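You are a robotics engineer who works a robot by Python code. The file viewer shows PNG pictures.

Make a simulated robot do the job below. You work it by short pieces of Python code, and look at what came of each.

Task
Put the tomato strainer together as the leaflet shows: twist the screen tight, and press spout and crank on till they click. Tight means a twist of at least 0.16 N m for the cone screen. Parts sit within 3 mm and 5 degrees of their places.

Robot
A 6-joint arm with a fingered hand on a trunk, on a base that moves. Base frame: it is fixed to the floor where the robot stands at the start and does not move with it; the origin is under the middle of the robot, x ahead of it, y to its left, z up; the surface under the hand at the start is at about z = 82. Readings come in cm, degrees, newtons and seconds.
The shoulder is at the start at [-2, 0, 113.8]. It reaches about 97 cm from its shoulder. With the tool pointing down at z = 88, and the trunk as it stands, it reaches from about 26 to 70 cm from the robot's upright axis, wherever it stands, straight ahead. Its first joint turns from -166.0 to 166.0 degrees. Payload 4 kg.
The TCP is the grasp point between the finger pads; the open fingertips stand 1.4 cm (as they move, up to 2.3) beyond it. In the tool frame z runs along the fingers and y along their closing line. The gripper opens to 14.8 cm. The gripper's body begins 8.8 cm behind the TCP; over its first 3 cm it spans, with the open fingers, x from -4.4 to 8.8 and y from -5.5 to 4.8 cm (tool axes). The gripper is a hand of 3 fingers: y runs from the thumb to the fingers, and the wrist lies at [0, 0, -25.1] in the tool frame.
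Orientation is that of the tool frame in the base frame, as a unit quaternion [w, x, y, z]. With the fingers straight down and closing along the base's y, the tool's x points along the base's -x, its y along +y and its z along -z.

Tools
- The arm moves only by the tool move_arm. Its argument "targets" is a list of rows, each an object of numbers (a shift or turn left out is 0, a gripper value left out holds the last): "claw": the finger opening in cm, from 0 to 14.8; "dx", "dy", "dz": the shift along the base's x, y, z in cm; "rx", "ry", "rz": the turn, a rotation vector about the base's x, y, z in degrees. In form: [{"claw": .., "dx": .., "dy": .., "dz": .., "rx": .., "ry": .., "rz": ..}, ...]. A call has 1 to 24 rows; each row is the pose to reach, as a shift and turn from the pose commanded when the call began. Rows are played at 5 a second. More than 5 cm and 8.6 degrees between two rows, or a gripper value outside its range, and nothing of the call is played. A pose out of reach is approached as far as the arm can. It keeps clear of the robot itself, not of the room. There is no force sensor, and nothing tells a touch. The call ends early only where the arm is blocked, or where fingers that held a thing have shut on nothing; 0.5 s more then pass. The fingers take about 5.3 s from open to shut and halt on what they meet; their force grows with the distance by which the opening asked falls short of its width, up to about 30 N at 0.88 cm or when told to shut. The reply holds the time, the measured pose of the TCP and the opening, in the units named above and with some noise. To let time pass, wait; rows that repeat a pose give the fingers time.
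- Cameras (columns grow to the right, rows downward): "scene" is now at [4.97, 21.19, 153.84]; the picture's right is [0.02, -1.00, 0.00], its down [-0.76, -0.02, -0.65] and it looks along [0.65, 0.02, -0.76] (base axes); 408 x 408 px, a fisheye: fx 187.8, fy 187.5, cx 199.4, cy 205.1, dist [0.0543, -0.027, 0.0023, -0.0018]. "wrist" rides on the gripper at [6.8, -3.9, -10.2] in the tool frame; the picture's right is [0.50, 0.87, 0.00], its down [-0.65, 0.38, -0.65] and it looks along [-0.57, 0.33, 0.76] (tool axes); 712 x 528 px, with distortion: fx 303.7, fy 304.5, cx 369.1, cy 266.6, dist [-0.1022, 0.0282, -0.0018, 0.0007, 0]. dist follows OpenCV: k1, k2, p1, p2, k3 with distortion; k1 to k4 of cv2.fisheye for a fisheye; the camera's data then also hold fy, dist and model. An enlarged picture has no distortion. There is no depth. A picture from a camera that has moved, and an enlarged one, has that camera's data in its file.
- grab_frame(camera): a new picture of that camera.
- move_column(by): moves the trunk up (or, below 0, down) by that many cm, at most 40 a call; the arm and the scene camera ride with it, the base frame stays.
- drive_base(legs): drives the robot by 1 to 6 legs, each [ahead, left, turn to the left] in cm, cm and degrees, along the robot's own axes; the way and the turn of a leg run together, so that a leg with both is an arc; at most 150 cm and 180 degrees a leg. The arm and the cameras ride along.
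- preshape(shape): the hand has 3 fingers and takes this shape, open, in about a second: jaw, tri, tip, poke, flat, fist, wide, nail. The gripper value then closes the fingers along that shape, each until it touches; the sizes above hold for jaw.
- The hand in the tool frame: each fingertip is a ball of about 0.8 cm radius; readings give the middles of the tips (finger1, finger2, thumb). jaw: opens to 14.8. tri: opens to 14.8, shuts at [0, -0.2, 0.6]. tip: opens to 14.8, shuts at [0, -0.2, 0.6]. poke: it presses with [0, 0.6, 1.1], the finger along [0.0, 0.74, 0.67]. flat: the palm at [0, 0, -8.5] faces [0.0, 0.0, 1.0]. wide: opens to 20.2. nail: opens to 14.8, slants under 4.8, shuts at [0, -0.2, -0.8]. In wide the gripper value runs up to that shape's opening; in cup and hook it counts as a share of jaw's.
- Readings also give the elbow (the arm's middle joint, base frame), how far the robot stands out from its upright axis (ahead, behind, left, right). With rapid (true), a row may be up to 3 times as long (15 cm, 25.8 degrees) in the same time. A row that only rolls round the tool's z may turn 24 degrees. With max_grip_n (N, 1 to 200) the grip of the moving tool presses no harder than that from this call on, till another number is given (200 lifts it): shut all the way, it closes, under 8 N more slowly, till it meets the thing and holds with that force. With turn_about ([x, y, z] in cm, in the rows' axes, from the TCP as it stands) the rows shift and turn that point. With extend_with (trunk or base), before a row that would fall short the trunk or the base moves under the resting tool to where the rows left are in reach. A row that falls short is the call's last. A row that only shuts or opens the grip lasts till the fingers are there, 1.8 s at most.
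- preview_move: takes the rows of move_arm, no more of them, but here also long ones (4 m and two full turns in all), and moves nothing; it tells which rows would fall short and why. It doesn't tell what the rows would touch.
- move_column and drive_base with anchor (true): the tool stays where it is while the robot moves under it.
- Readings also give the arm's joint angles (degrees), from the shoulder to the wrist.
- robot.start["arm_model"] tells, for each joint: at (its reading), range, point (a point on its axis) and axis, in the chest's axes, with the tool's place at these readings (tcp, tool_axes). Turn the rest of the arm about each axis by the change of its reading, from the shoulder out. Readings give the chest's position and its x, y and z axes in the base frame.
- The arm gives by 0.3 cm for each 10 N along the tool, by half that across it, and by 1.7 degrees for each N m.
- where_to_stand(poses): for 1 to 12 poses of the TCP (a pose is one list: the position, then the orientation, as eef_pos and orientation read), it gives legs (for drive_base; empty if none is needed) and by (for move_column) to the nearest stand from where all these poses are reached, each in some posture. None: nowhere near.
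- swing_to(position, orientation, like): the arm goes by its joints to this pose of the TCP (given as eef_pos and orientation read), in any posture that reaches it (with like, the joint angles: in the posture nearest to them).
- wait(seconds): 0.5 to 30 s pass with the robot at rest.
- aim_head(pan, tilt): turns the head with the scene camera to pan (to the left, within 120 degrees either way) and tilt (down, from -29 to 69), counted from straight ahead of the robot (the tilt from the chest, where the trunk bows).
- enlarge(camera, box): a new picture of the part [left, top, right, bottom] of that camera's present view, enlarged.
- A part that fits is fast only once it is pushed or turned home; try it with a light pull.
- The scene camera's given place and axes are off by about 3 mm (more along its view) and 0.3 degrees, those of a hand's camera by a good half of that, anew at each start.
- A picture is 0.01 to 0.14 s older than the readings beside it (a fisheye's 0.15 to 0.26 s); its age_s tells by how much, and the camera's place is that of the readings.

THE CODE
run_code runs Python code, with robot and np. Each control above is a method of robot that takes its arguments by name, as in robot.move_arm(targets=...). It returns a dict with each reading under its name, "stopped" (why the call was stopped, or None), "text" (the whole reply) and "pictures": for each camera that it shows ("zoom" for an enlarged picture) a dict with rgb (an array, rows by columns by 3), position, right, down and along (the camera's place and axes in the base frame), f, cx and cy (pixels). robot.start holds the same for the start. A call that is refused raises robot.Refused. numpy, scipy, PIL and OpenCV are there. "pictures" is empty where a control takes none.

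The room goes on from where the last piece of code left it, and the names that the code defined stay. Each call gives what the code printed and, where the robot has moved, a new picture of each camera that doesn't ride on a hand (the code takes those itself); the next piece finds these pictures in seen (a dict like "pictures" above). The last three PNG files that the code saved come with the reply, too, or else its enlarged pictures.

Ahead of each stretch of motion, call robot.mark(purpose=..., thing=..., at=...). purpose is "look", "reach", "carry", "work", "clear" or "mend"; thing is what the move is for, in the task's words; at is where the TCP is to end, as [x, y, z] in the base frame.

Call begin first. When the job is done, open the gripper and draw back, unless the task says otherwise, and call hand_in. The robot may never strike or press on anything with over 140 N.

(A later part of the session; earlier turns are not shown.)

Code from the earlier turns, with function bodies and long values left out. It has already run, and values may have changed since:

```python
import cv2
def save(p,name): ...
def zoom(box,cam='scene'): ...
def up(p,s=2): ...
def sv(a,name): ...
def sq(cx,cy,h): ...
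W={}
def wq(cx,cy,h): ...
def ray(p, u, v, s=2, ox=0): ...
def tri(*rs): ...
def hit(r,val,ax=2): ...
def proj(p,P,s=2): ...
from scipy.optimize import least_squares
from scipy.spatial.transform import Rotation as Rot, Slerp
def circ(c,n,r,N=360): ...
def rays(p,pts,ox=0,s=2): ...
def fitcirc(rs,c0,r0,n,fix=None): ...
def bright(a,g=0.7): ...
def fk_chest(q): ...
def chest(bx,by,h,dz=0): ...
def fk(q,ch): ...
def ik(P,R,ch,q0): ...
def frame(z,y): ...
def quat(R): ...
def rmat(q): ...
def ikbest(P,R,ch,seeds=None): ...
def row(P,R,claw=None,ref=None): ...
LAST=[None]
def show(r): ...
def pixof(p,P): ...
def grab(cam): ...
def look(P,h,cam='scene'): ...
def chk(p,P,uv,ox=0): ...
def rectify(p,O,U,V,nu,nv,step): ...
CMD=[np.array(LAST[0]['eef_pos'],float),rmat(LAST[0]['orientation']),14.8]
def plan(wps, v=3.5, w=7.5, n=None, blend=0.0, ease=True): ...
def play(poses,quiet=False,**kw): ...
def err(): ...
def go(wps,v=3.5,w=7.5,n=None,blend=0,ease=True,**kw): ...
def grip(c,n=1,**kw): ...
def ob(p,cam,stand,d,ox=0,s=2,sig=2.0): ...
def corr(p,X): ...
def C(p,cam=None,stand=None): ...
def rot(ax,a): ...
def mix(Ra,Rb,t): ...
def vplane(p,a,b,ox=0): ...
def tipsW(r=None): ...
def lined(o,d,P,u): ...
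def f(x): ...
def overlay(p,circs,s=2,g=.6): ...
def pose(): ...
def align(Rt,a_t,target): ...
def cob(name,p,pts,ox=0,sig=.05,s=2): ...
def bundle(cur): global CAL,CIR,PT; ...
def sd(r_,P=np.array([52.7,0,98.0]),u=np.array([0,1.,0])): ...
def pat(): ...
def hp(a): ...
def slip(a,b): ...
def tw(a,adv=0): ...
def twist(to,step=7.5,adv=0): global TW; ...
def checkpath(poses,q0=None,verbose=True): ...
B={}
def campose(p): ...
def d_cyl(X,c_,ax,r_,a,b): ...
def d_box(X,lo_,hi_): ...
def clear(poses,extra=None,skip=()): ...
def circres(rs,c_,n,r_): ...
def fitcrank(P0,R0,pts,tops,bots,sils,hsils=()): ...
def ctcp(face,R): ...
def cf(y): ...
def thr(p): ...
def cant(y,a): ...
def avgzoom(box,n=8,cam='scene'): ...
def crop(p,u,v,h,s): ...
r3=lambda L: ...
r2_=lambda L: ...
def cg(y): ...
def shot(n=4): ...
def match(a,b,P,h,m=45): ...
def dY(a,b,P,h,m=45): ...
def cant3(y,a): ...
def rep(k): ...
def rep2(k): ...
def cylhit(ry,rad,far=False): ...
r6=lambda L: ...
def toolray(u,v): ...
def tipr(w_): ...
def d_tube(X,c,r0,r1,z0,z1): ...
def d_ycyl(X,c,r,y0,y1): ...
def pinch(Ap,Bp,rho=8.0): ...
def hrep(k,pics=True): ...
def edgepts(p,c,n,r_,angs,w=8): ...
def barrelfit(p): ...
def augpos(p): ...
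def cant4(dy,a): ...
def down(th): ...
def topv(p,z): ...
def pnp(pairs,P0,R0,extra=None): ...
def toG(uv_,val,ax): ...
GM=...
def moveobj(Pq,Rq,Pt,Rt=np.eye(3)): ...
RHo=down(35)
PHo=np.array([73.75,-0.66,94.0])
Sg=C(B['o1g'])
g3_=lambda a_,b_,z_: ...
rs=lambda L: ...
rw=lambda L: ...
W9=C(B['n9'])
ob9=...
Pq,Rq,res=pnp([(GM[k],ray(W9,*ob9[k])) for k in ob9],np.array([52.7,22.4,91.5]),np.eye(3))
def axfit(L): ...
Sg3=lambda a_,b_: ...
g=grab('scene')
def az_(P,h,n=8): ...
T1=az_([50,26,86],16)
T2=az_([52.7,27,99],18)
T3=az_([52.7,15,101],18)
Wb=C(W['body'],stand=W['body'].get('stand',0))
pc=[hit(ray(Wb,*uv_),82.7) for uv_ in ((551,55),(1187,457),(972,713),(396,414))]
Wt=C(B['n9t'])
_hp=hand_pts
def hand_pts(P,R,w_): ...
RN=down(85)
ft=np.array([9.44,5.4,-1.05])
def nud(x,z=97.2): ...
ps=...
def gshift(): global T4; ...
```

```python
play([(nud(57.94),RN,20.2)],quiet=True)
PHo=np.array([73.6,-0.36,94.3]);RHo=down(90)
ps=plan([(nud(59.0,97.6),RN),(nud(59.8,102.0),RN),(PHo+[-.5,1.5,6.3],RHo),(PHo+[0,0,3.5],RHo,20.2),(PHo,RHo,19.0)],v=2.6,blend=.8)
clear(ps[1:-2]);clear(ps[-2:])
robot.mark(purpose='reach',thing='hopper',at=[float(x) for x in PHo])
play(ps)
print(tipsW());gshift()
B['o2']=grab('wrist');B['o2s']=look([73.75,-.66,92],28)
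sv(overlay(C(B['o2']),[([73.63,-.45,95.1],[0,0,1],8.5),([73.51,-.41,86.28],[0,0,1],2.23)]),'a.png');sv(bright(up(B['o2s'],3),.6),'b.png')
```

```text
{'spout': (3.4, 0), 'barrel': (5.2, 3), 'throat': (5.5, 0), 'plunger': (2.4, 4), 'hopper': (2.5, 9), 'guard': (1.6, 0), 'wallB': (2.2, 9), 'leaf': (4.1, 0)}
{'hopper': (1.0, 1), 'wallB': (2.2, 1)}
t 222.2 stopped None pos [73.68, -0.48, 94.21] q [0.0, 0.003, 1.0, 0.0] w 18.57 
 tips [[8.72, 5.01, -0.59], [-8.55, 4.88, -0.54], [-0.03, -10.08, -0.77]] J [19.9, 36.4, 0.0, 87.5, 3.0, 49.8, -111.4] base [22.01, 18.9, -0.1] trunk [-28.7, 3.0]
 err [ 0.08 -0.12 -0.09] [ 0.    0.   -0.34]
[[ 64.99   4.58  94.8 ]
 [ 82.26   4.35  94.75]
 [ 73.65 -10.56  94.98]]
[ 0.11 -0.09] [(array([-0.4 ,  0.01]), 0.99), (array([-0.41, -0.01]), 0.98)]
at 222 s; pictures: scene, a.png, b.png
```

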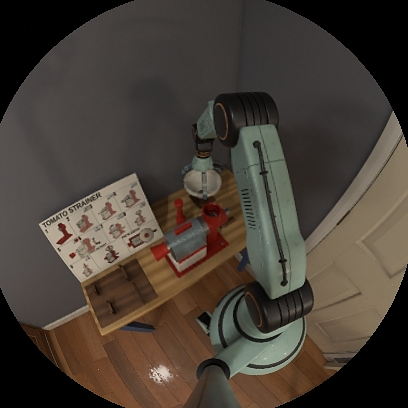

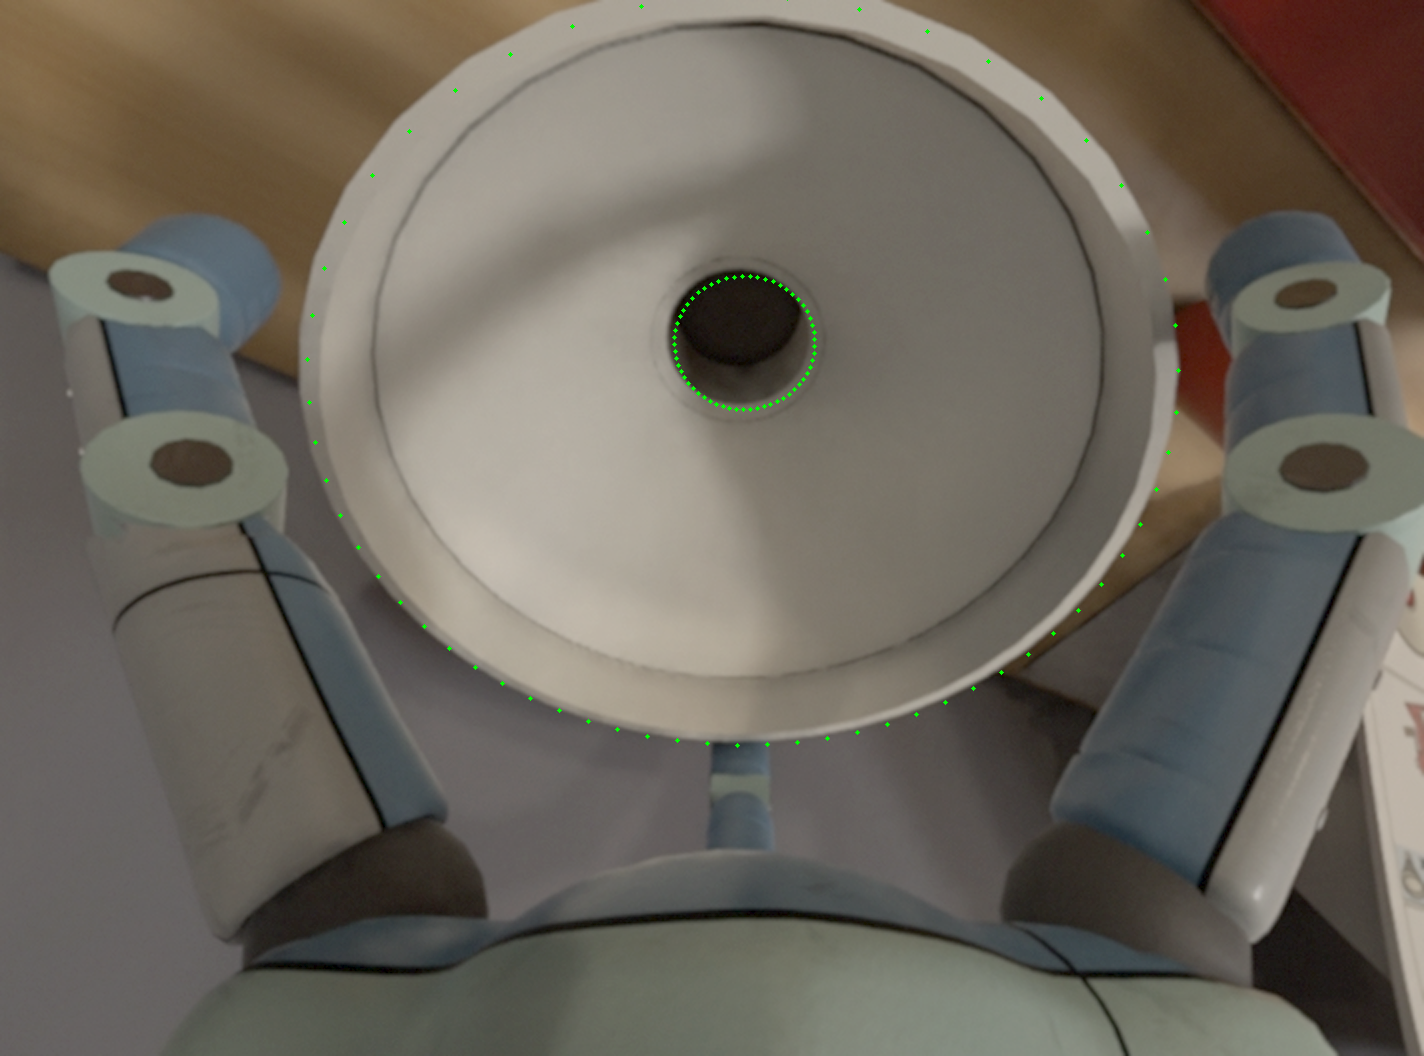

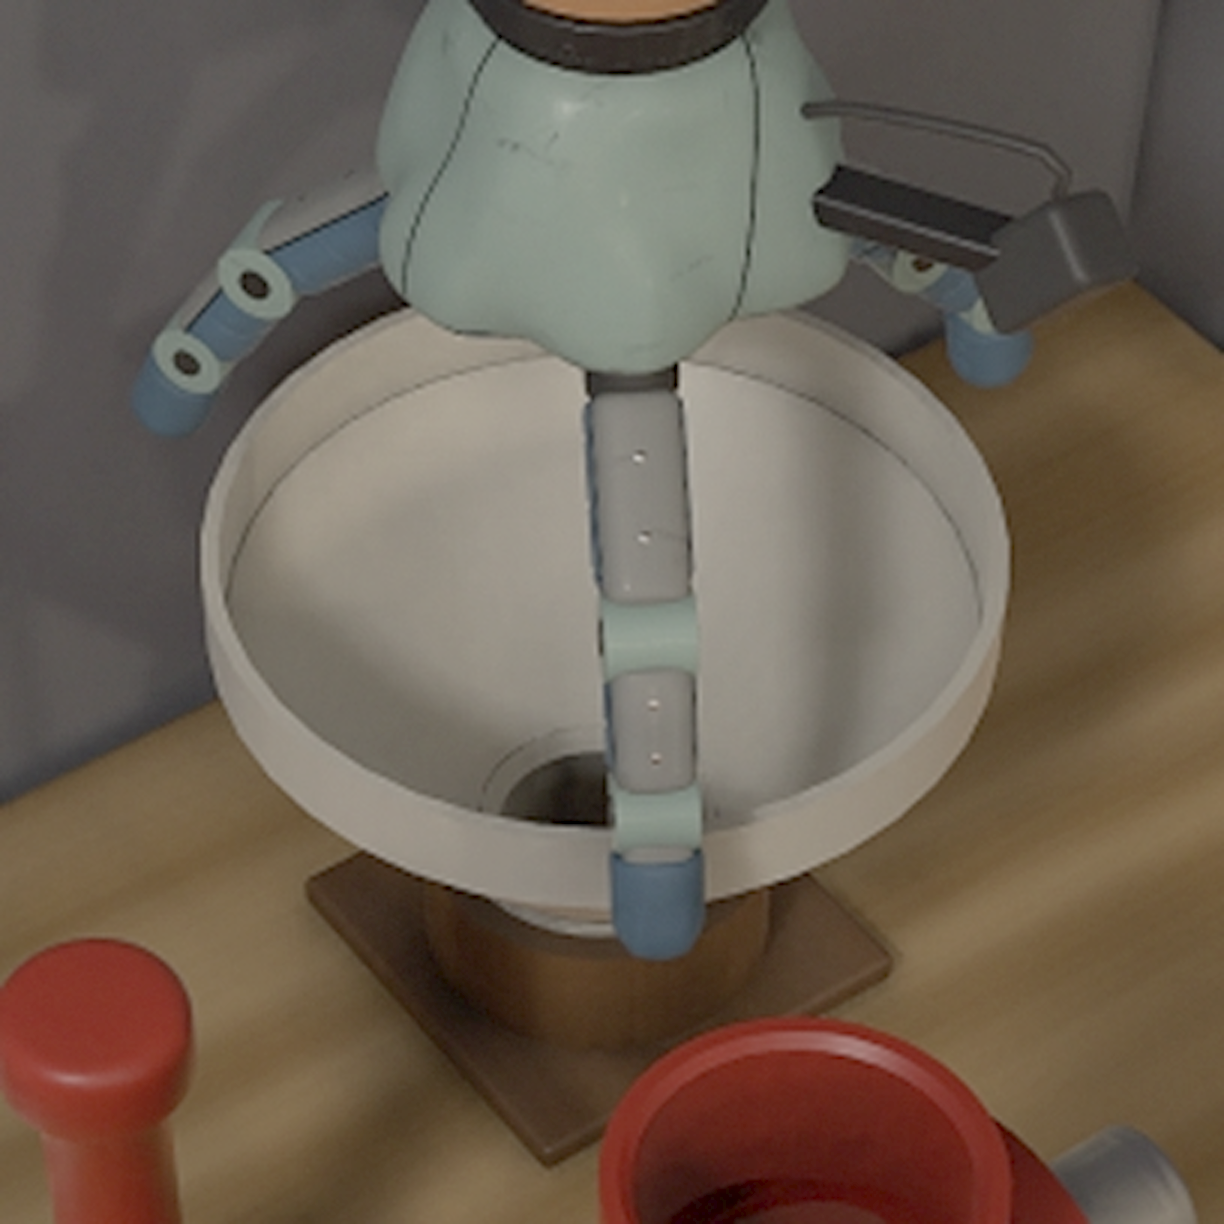

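```python
T5=az_([50,26,86],16);T6=az_([52.7,15,101],18)
def sh2(a_,b_,P_,h,refP):
    ref,_=match(a_,b_,refP,10,8);d,sc=match(a_,b_,P_,h,14);q=proj(a_,np.array([P_,np.add(P_,[1,0,0]),np.add(P_,[0,1,0])],float),s=1)
    return np.linalg.solve(np.stack([q[1]-q[0],q[2]-q[0]],1),d-ref),round(float(sc),2)
print('tub',sh2(T1,T5,[47.9,28.8,82.8],7,[46.1,30.35,82.7]),'handle right end',sh2(T3,T6,[52.6,19.4,104.3],12,[53.5,13.9,104.6]))
PHo=PHo+[-.08,-.1,-.1]
play([(PHo,RHo,18.4),(PHo,RHo,0.0)],max_grip_n=12)
print(tipsW())
B['o3']=grab('wrist');B['o3s']=look([73.75,-.66,92],28)
sv(overlay(C(B['o3']),[([73.63,-.45,95.1],[0,0,1],8.5),([73.51,-.41,86.28],[0,0,1],2.23)]),'a.png');sv(bright(up(B['o3s'],3),.6),'b.png')
```

```text
tub (array([-0.09, -0.01]), 1.0) handle right end (array([-0.41,  0.01]), 0.99)
t 223.8 stopped None pos [73.7, -0.53, 94.25] q [0.001, 0.003, 1.0, 0.001] w 16.97 
 tips [[7.9, 4.51, 0.13], [-7.84, 4.63, 0.04], [-0.01, -9.09, -0.01]] J [20.0, 36.4, 0.0, 87.5, 3.2, 49.8, -111.6] base [22.01, 18.91, -0.1] trunk [-28.7, 3.0]
 err [ 0.18 -0.07  0.05] [ 0.11 -0.11 -0.34]
[[65.83  4.03 94.11]
 [81.57  4.05 94.23]
 [73.66 -9.62 94.24]]
at 224 s; pictures: scene, a.png, b.png
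```

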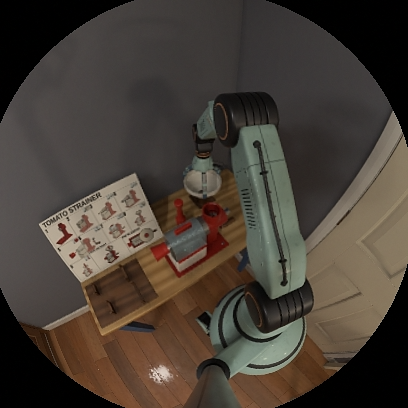

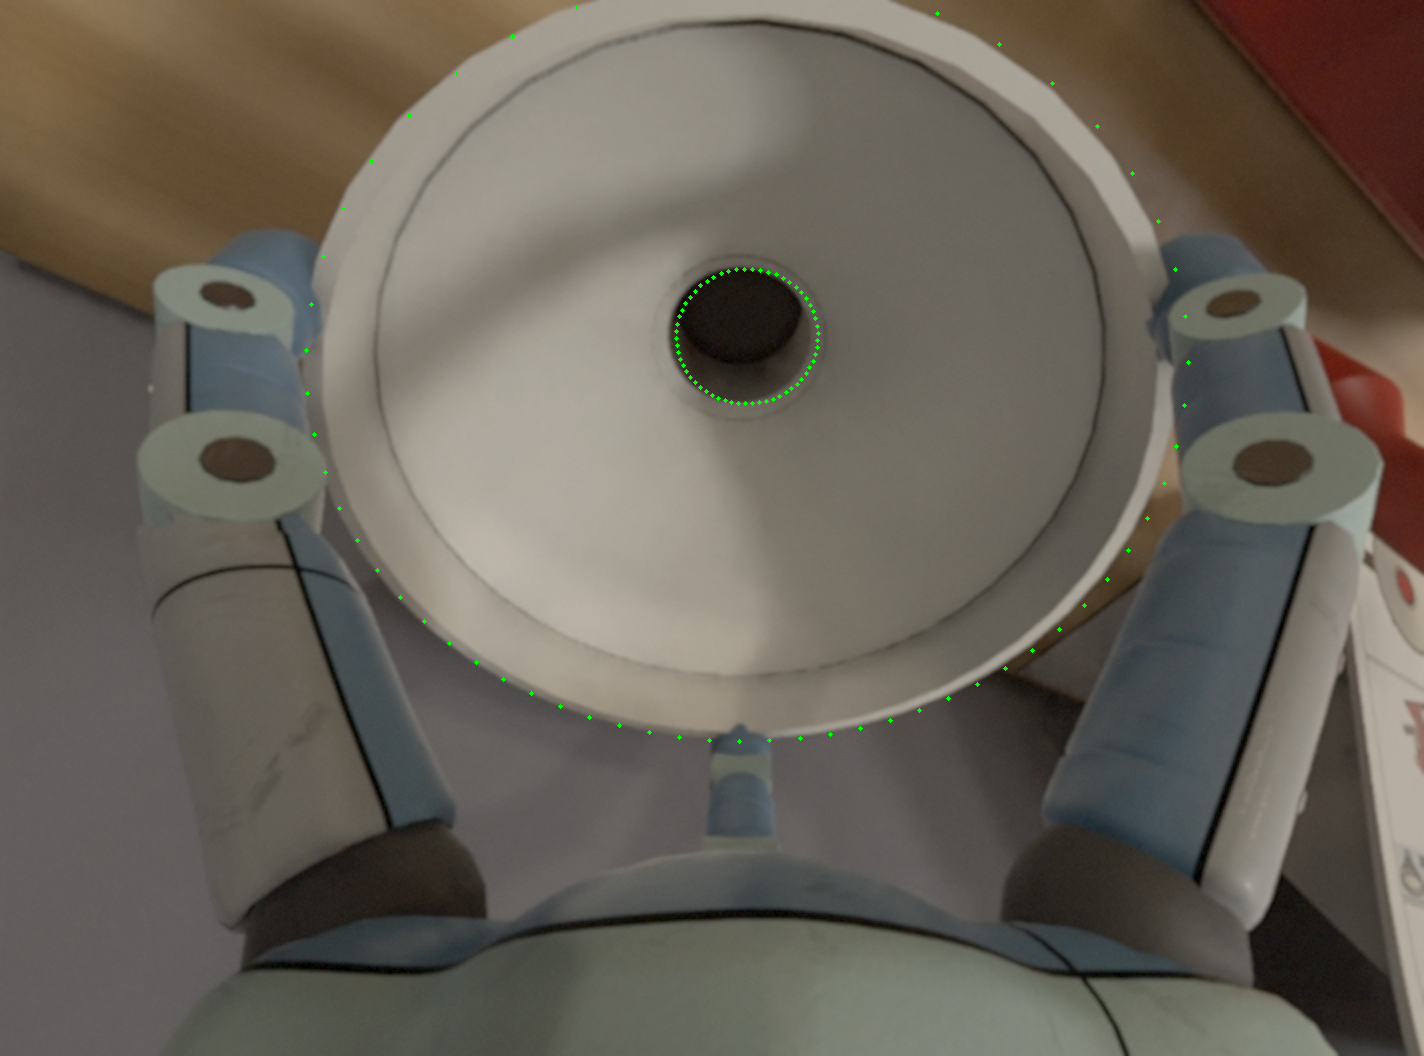

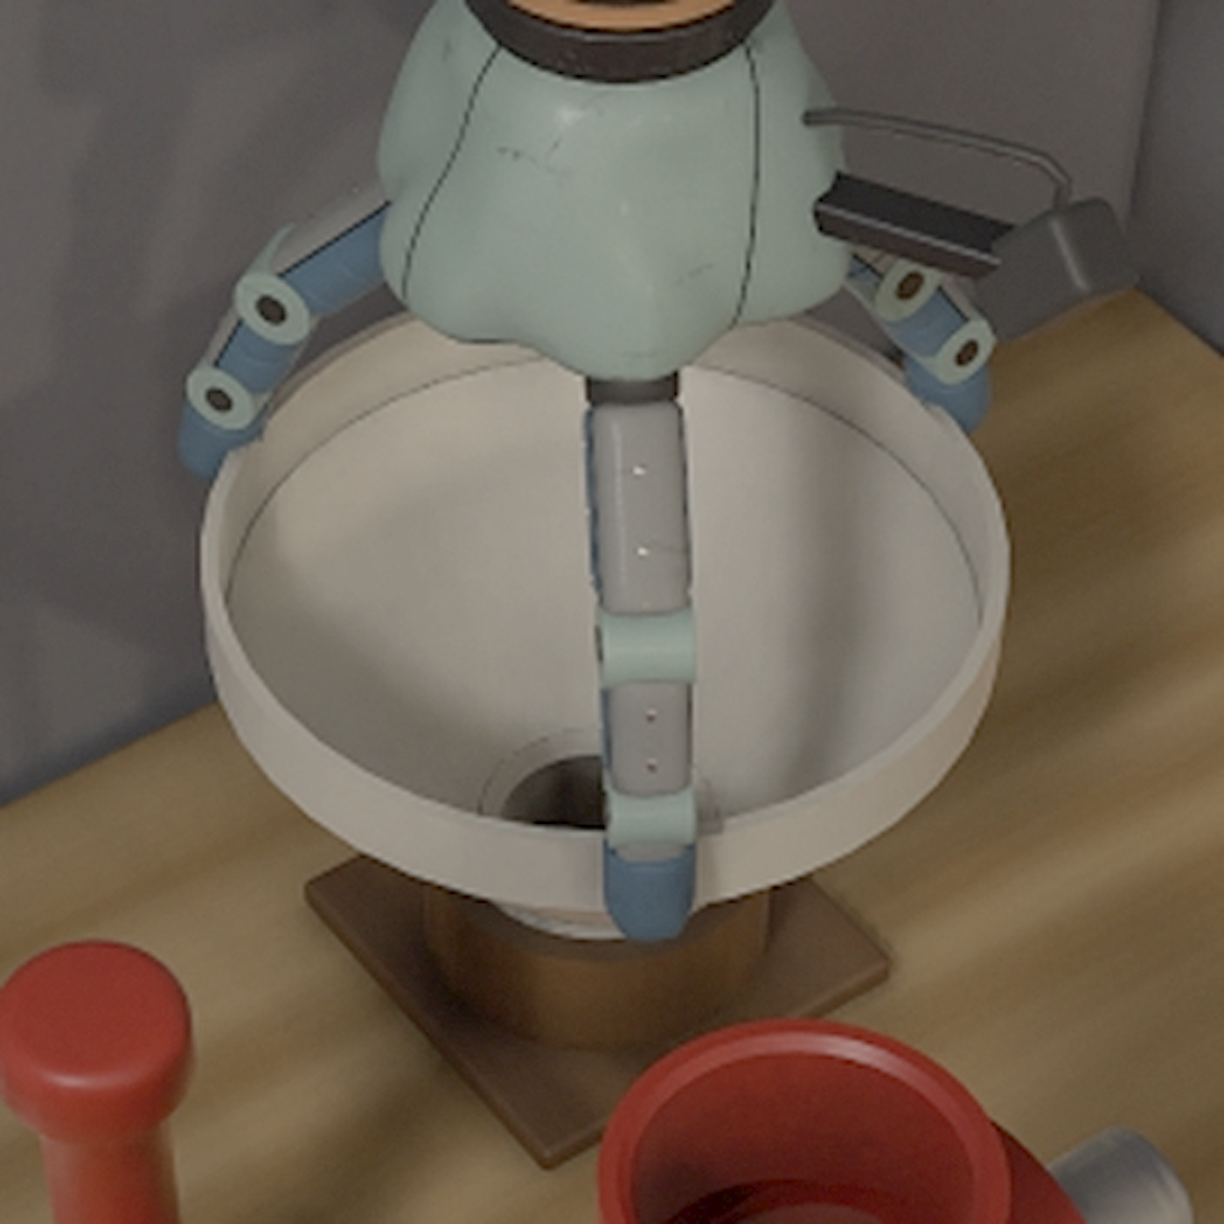

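```python
RHp=down(50);PHp=np.array([52.6,11.0,116.1])
robot.mark(purpose='carry',thing='hopper',at=[52.6,11.0,112.9])
ps=[(PHo+[0,0,z],RHo,0.0) for z in (.4,1.1,2.1,3.4,5.0)]
sav=[CMD[0].copy(),CMD[1].copy(),CMD[2]];CMD[0]=PHo+[0,0,5.0]
ps2=plan([(PHo+[-1,0.3,12],mix(RHo,RHp,.1)),([63.5,4.0,116.0],mix(RHo,RHp,.6)),(PHp+[2,-1.2,1.6],RHp),(PHp+[0,0,1.0],RHp),(PHp,RHp)],v=3.0,blend=1.2)+[(PHp,RHp,0.0)]
CMD[:]=sav
hp_=np.array([[r_*np.cos(a_),r_*np.sin(a_),z_] for a_ in np.linspace(0,6.28,13) for r_,z_ in ((2.6,10.8),(3.3,8),(6,4.5),(8.5,1))])
clear(ps2,extra=(hp_,np.full(len(hp_),.05)),skip=('hopper',))
t_=robot.preview_move(targets=[row(*p) for p in ps+ps2+[(PHp+[0,0,-3.6],RHp,0.0)]])['text'];print(t_[:200])
play(ps)
B['o4']=grab('wrist')
def wshift(a_,b_,u0,v0,h=50,m=15):
    ga,gb=[x['rgb'].astype(np.float32) for x in (a_,b_)]
    s=cv2.matchTemplate(gb[v0-h-m:v0+h+m,u0-h-m:u0+h+m],ga[v0-h:v0+h,u0-h:u0+h],cv2.TM_CCOEFF_NORMED);j,i=np.unravel_index(s.argmax(),s.shape);return i-m,j-m,round(float(s.max()),2)
sl_=wshift(B['o3'],B['o4'],370,350,30);print(sl_)
B['o4s']=look([73.75,-.66,92],28)
if t_.startswith('every row') and abs(sl_[0])<=2 and abs(sl_[1])<=2:
    play(ps2)
B['o5']=grab('wrist');B['o5z']=zoom([290,110,450,229],'wrist');B['o5s']=look([52.6,11,108],34)
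sv(np.hstack([bright(up(B['o4s']),.6),bright(up(B['o5s']),.6)]),'a.png');sv(bright(up(B['o5']),.6),'b.png');sv(bright(up(B['o5z']),.5),'c.png')
```

```text
{'spout': (5.0, 12), 'barrel': (3.9, 13), 'throat': (0.7, 13), 'guard': (4.0, 12), 'wallB': (2.4, 0)}
every row is in reach
fingertips at the last pose, as now bent (base frame): [[49.6, 19.4, 112.3], [61.7, 9.4, 112.4], [46.8, 4.0, 112.4]]
t 225.2 stopped None pos [73.43, -0.47, 99.17] q [0.0, 0.003, 1.0, 0.0] w 16.97 
 tips [[7.67, 4.56, 0.04], [-7.84, 4.48, 0.03], [-0.01, -9.09, -0.01]] J [20.2, 32.4, 0.0, 85.8, 2.8, 55.5, -111.3] base [22.01, 18.91, -0.1] trunk [-28.7, 3.0]
 err [-0.09 -0.01 -0.03] [ 0.    0.   -0.34]
(np.int64(0), np.int64(-1), 0.99)
t 228.2 stopped None pos [52.68, 10.8, 116.02] q [-0.001, 0.345, 0.939, 0.0] w 16.96 
 tips [[7.67, 4.56, 0.04], [-7.84, 4.48, 0.03], [-0.01, -9.09, -0.01]] J [14.8, -11.6, 0.0, 118.7, 1.8, 66.3, -65.1] base [22.01, 18.9, -0.1] trunk [-28.7, 3.0]
 err [ 0.08 -0.2  -0.08] [ 0.04  0.11 -0.35]
at 228 s; pictures: scene, a.png, b.png, c.png
```

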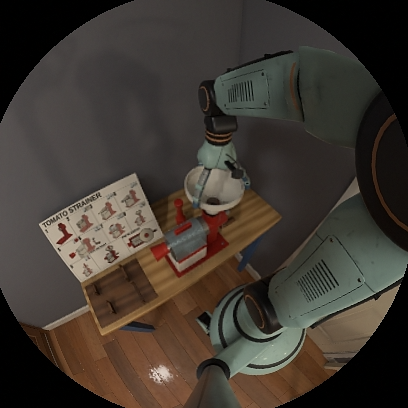

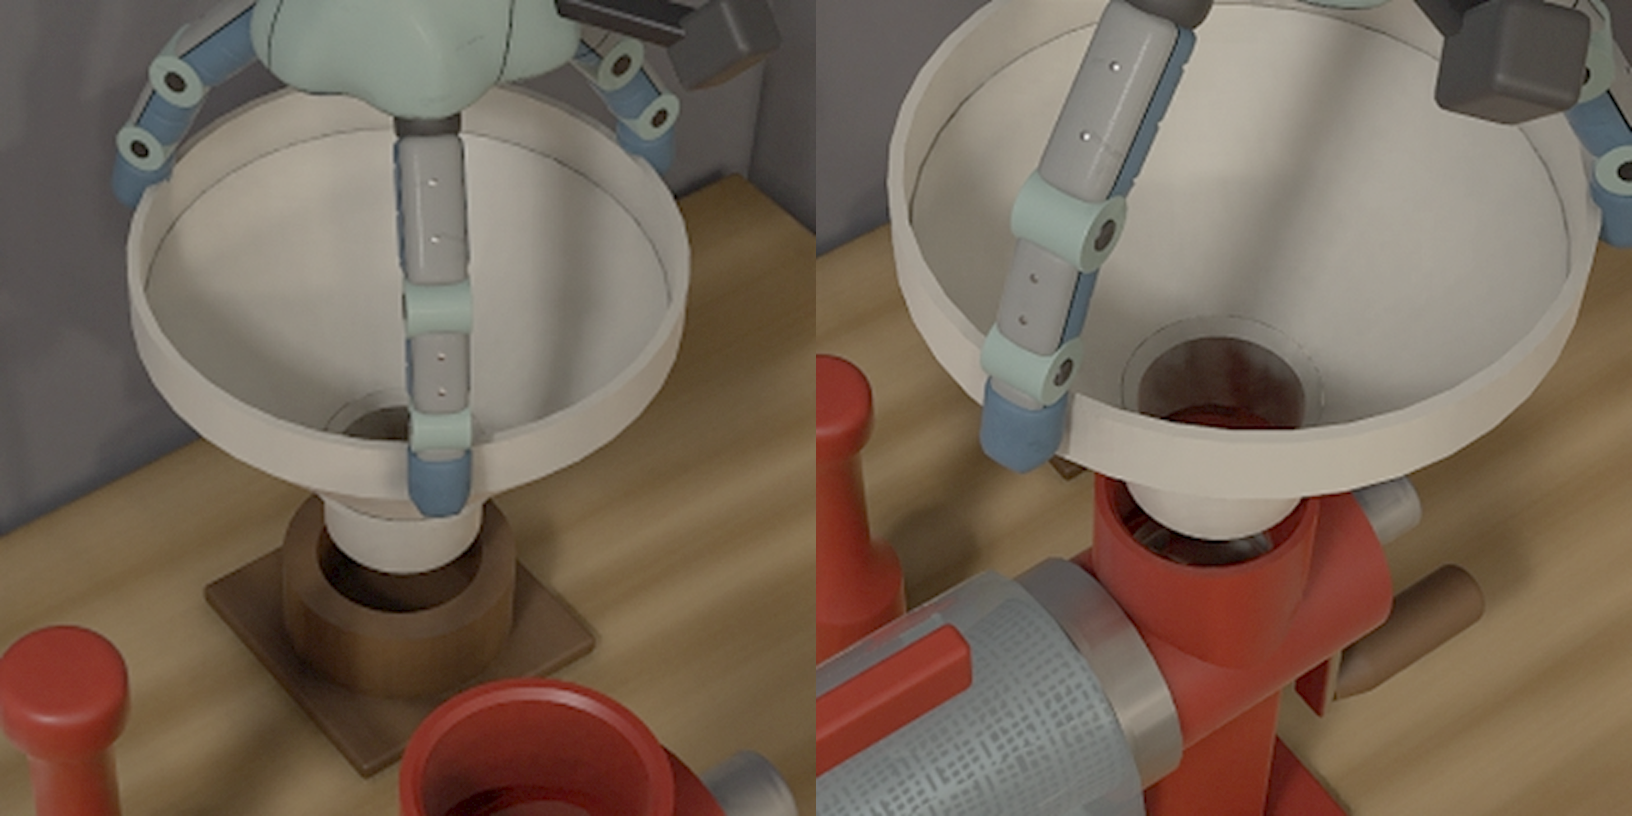

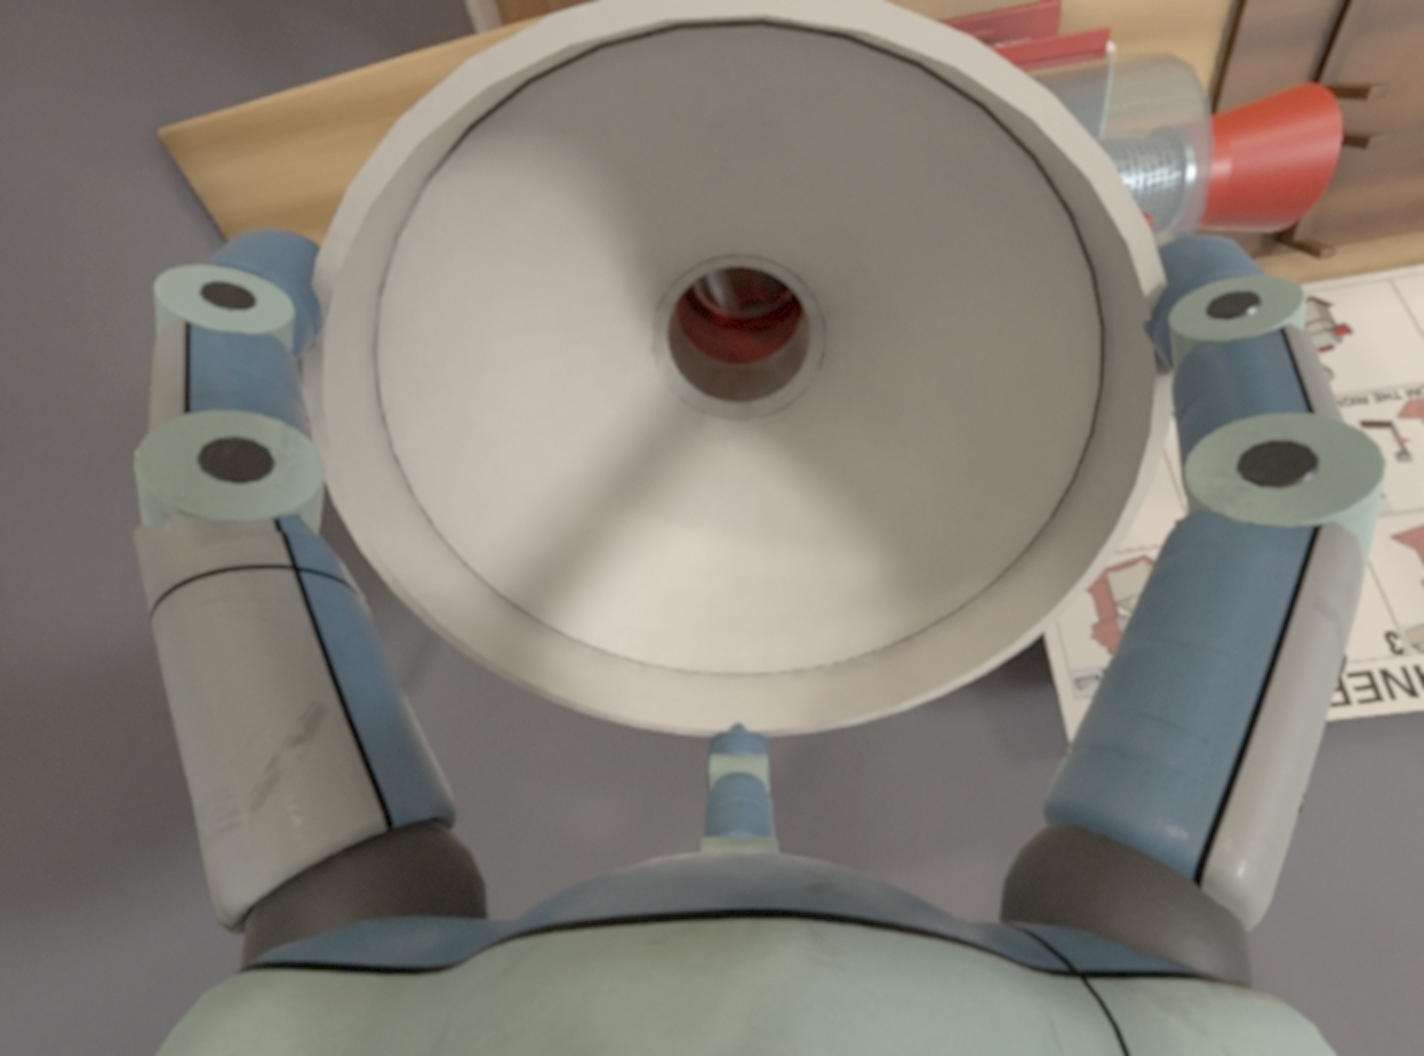

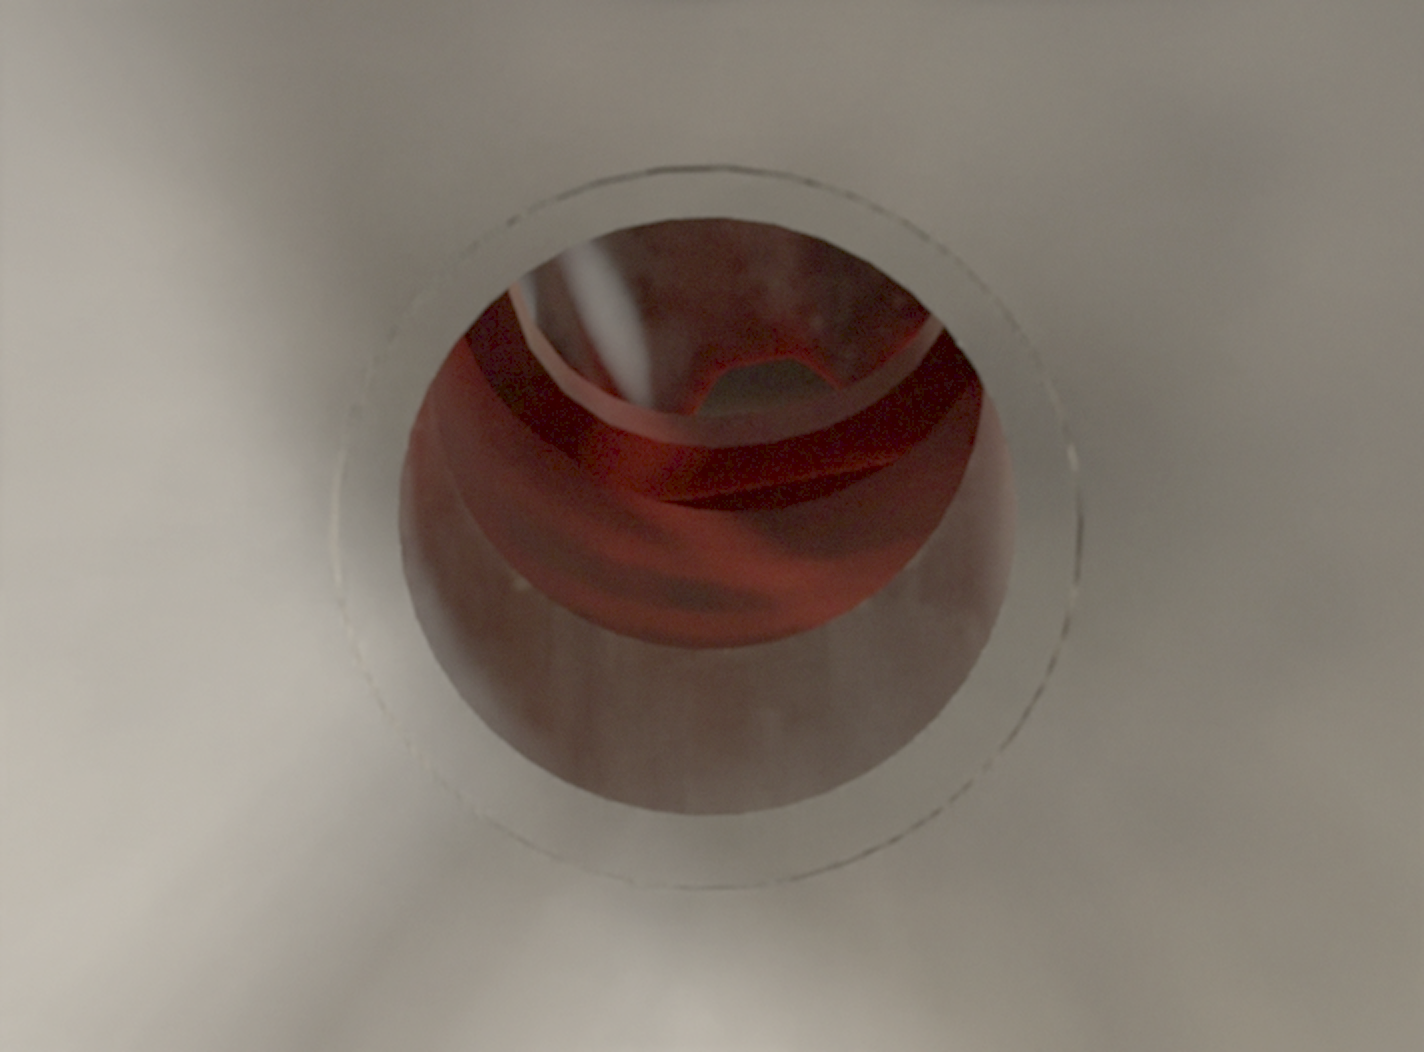

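```python
p=C(B['o5z'])
top=[(399,515),(1016,515),(710,217),(708,814)]
bot=[(462,500),(530,582),(620,634),(715,648),(810,630),(905,568),(965,480)]
win=[(510,295),(555,390),(620,430),(710,447),(800,436),(880,400),(945,330)]
print('cam',p['position'])
for z in (107.8,108.1,108.4):
    print('top',fitcirc([ray(p,*q) for q in top],(52.6,11,z),2.2,(0,0,1),fix=[2]))
for z in (105.0,105.25,105.5):
    print('bot',fitcirc([ray(p,*q) for q in bot],(52.6,11,z),2.2,(0,0,1),fix=[2]), fitcirc([ray(p,*q) for q in bot],(52.6,11,z),2.22,(0,0,1),fix=[2,3]))
W=np.array([cylhit(ray(p,*q),3.35) for q in win]);print(W)
def c2(W,r=None):
    f=lambda x:np.hypot(W[:,0]-x[0],W[:,1]-x[1])-(x[2] if r is None else r)
    s=least_squares(f,[52.6,11,2.1]);return s.x,np.abs(s.fun).max()
print(c2(W),c2(W,2.1))
sv(bright(up(p,2),.6),'a.png')
sv(bright(up(C(B['o5s']),2),.7),'b.png')
```

```text
cam [ 44.91  12.17 126.41]
top (array([ 52.55,  10.66, 107.8 ,   2.28]), 0.005)
top (array([ 52.43,  10.68, 108.1 ,   2.24]), 0.005)
top (array([ 52.31,  10.71, 108.4 ,   2.2 ]), 0.005)
bot (array([ 52.43,  10.67, 105.  ,   2.29]), 0.006) (array([ 52.52,  10.66, 105.  ,   2.22]), 0.043)
bot (array([ 52.34,  10.69, 105.25,   2.27]), 0.006) (array([ 52.4 ,  10.68, 105.25,   2.22]), 0.029)
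bot (array([ 52.25,  10.71, 105.5 ,   2.24]), 0.006) (array([ 52.28,  10.7 , 105.5 ,   2.22]), 0.015)
[[ 52.54   8.73 101.4 ]
 [ 53.52   8.94 101.28]
 [ 54.09   9.46 101.07]
 [ 54.5   10.28 100.83]
 [ 54.56  11.18 100.79]
 [ 54.28  12.01 100.96]
 [ 53.63  12.71 101.25]]
(array([52.41, 10.88,  2.18]), np.float64(0.04677936492806678)) (array([52.52, 10.85,  2.1 ]), np.float64(0.06649486645507574))
at 228 s; pictures: a.png, b.png
```

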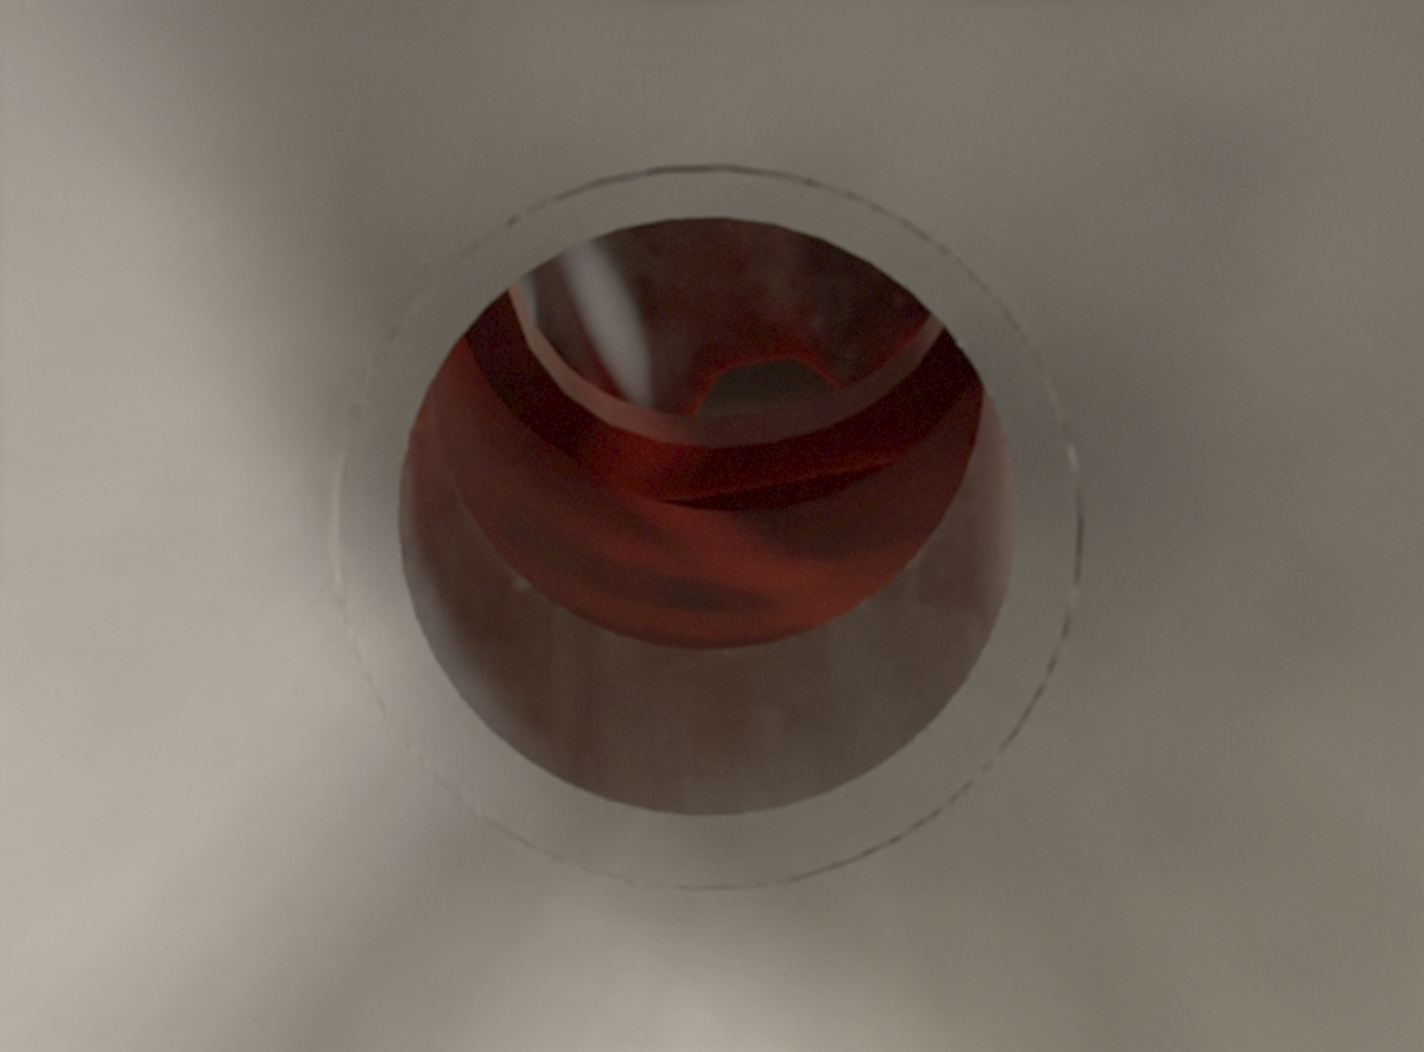

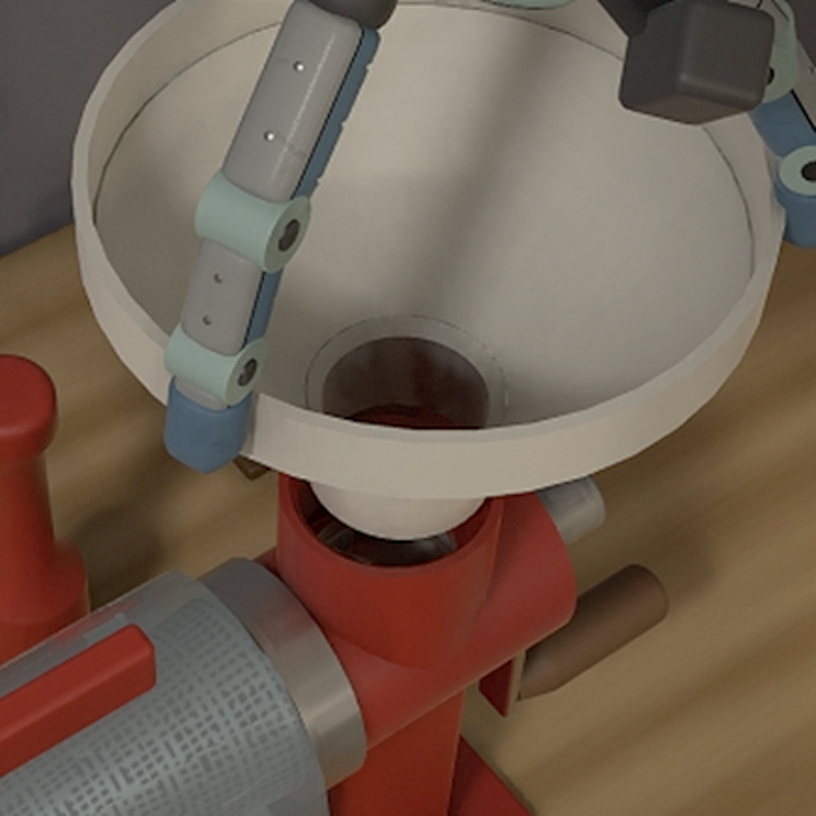

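```python
robot.mark(purpose='carry',thing='hopper',at=[52.7,11.2,112.7])
PH2=np.array([52.72,11.19,115.7])
r=play([(np.array([52.70,11.15,115.95]),RHp,0),(PH2,RHp,0)])
B['o6z']=look((52.6,11,107.7),75,'wrist');B['o6s']=look((52.6,11,104.6),18)
sv(bright(up(C(B['o6z']),2),.6),'a.png');sv(bright(up(C(B['o6s']),2),.7),'b.png')
```

```text
t 228.9 stopped None pos [52.84, 11.09, 115.62] q [-0.002, 0.344, 0.939, 0.001] w 16.83 
 tips [[7.67, 4.56, 0.04], [-7.84, 4.48, 0.03], [-0.01, -9.09, -0.01]] J [14.4, -11.2, 0.0, 118.8, 1.8, 65.9, -64.7] base [22.01, 18.91, -0.1] trunk [-28.7, 3.0]
 err [ 0.12 -0.1  -0.08] [ 0.19  0.18 -0.24]
at 229 s; pictures: scene, a.png, b.png
```

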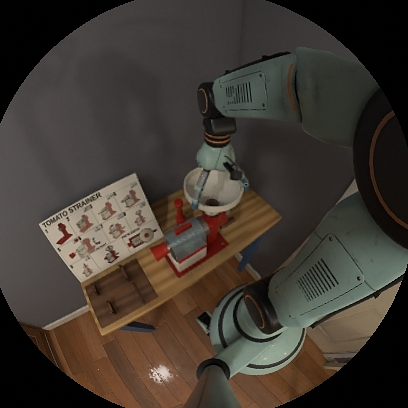

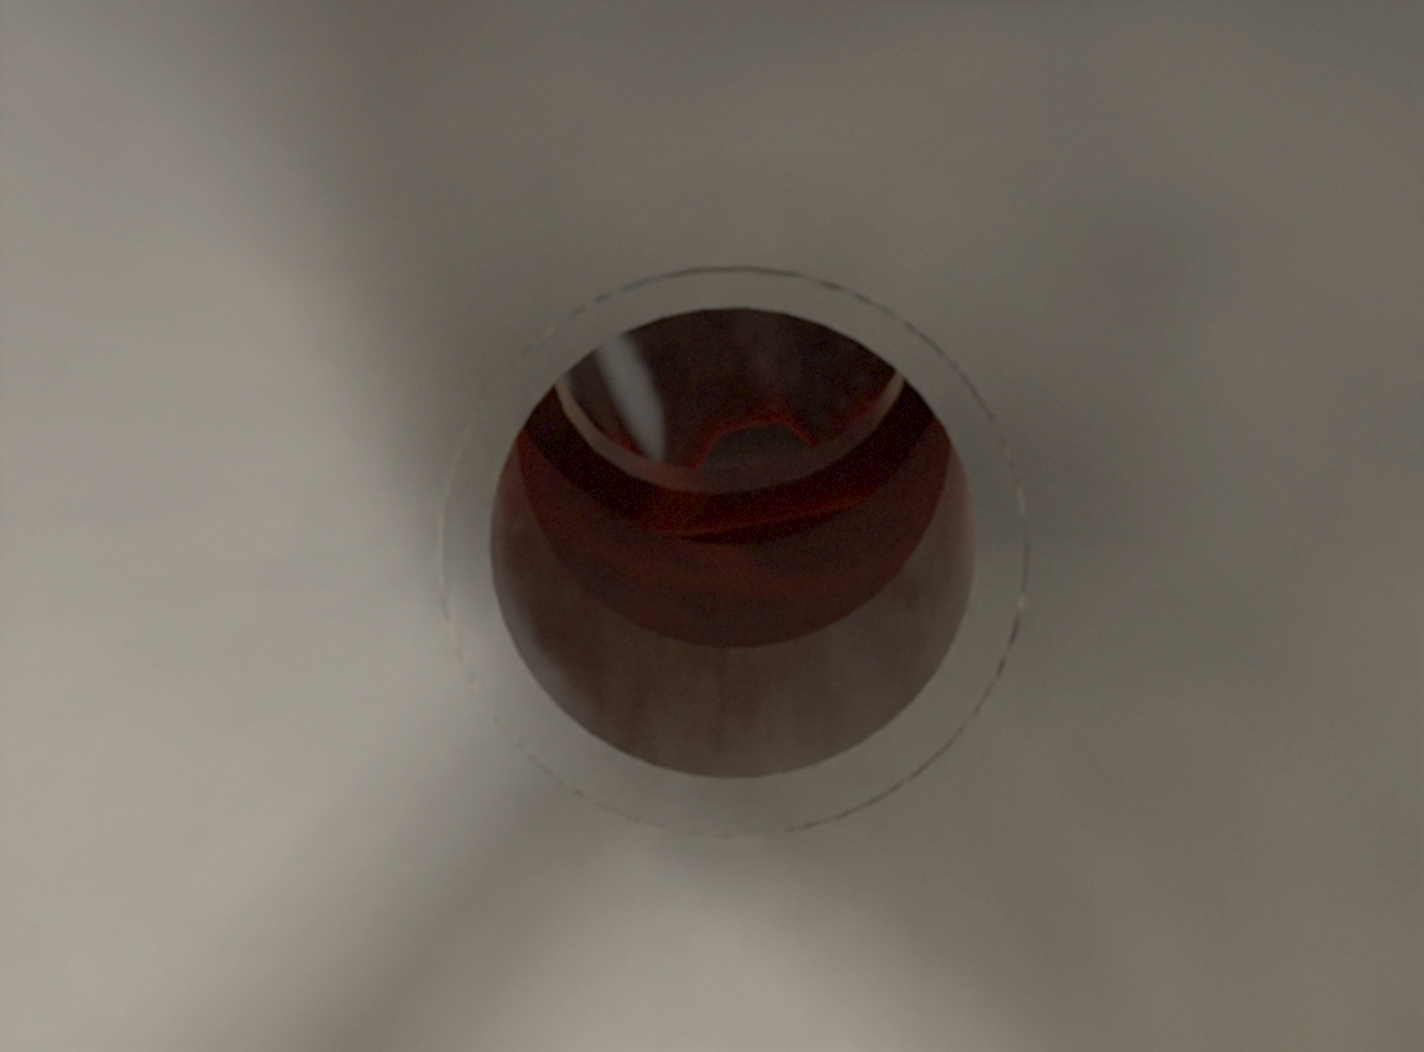

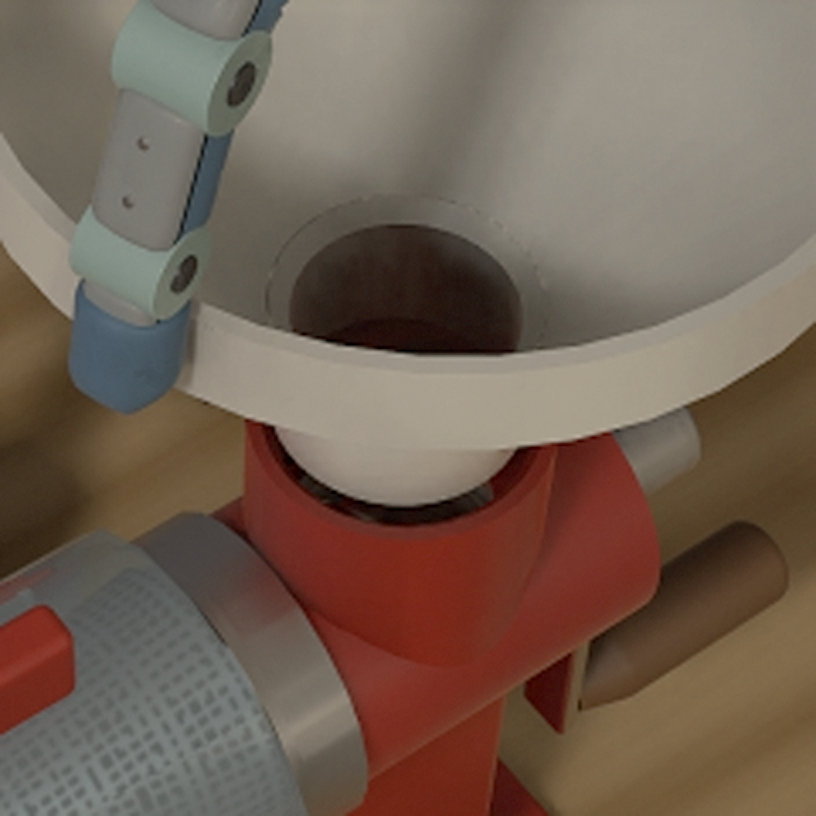

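```python
p=C(B['o6z'])
top=[(491,542),(975,542),(733,307),(733,777)]
bot=[(519,470),(545,550),(600,606),(660,636),(733,647),(810,634),(880,594),(930,530),(950,465)]
win=[(556,388),(580,435),(620,468),(670,486),(725,493),(790,484),(850,454),(890,414),(906,378)]
for z in (107.4,107.7,108.0):
    print('top',fitcirc([ray(p,*q) for q in top],(52.6,11,z),2.2,(0,0,1),fix=[2]))
for z in (104.6,104.85,105.1):
    print('bot',fitcirc([ray(p,*q) for q in bot],(52.6,11,z),2.2,(0,0,1),fix=[2]))
W=np.array([cylhit(ray(p,*q),3.35) for q in win])
print(c2(W),c2(W,2.1))
s=C(B['o6s'])
thr=[(247,432),(262,477),(300,512),(350,533),(405,540),(460,533),(510,510),(545,475),(555,450)]
nk=[(280,440),(305,470),(345,494),(400,505),(450,499),(490,480),(512,455)]
print('throat',fitcirc([ray(s,*q) for q in thr],(52.6,11,104.6),3.2,(0,0,1),fix=[2]),fitcirc([ray(s,*q) for q in thr],(52.6,11,104.6),3.2,(0,0,1),fix=[2,3]))
for z in (104.6,104.85,105.1):print('neck',fitcirc([ray(s,*q) for q in nk],(52.6,11,z),2.55,(0,0,1),fix=[2,3]))
B['o6t']=az_((52.6,11,104.6),11)
sv(bright(up(B['o6t'],3),.7),'b.png')
```

```text
top (array([ 52.87,  11.06, 107.4 ,   2.28]), 0.002)
top (array([ 52.74,  11.09, 107.7 ,   2.25]), 0.002)
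top (array([ 52.62,  11.11, 108.  ,   2.21]), 0.002)
bot (array([ 52.75,  11.07, 104.6 ,   2.31]), 0.037)
bot (array([ 52.67,  11.09, 104.85,   2.29]), 0.037)
bot (array([ 52.58,  11.11, 105.1 ,   2.26]), 0.037)
(array([52.66, 11.06,  2.16]), np.float64(0.034608628380054185)) (array([52.74, 11.05,  2.1 ]), np.float64(0.046393392693348634))
throat (array([ 52.61,  11.03, 104.6 ,   3.22]), 0.057) (array([ 52.58,  11.05, 104.6 ,   3.2 ]), 0.064)
neck (array([ 52.76,  10.96, 104.6 ,   2.55]), 0.043)
neck (array([ 52.63,  11.07, 104.85,   2.55]), 0.037)
neck (array([ 52.5 ,  11.19, 105.1 ,   2.55]), 0.031)
at 229 s; pictures: b.png
```

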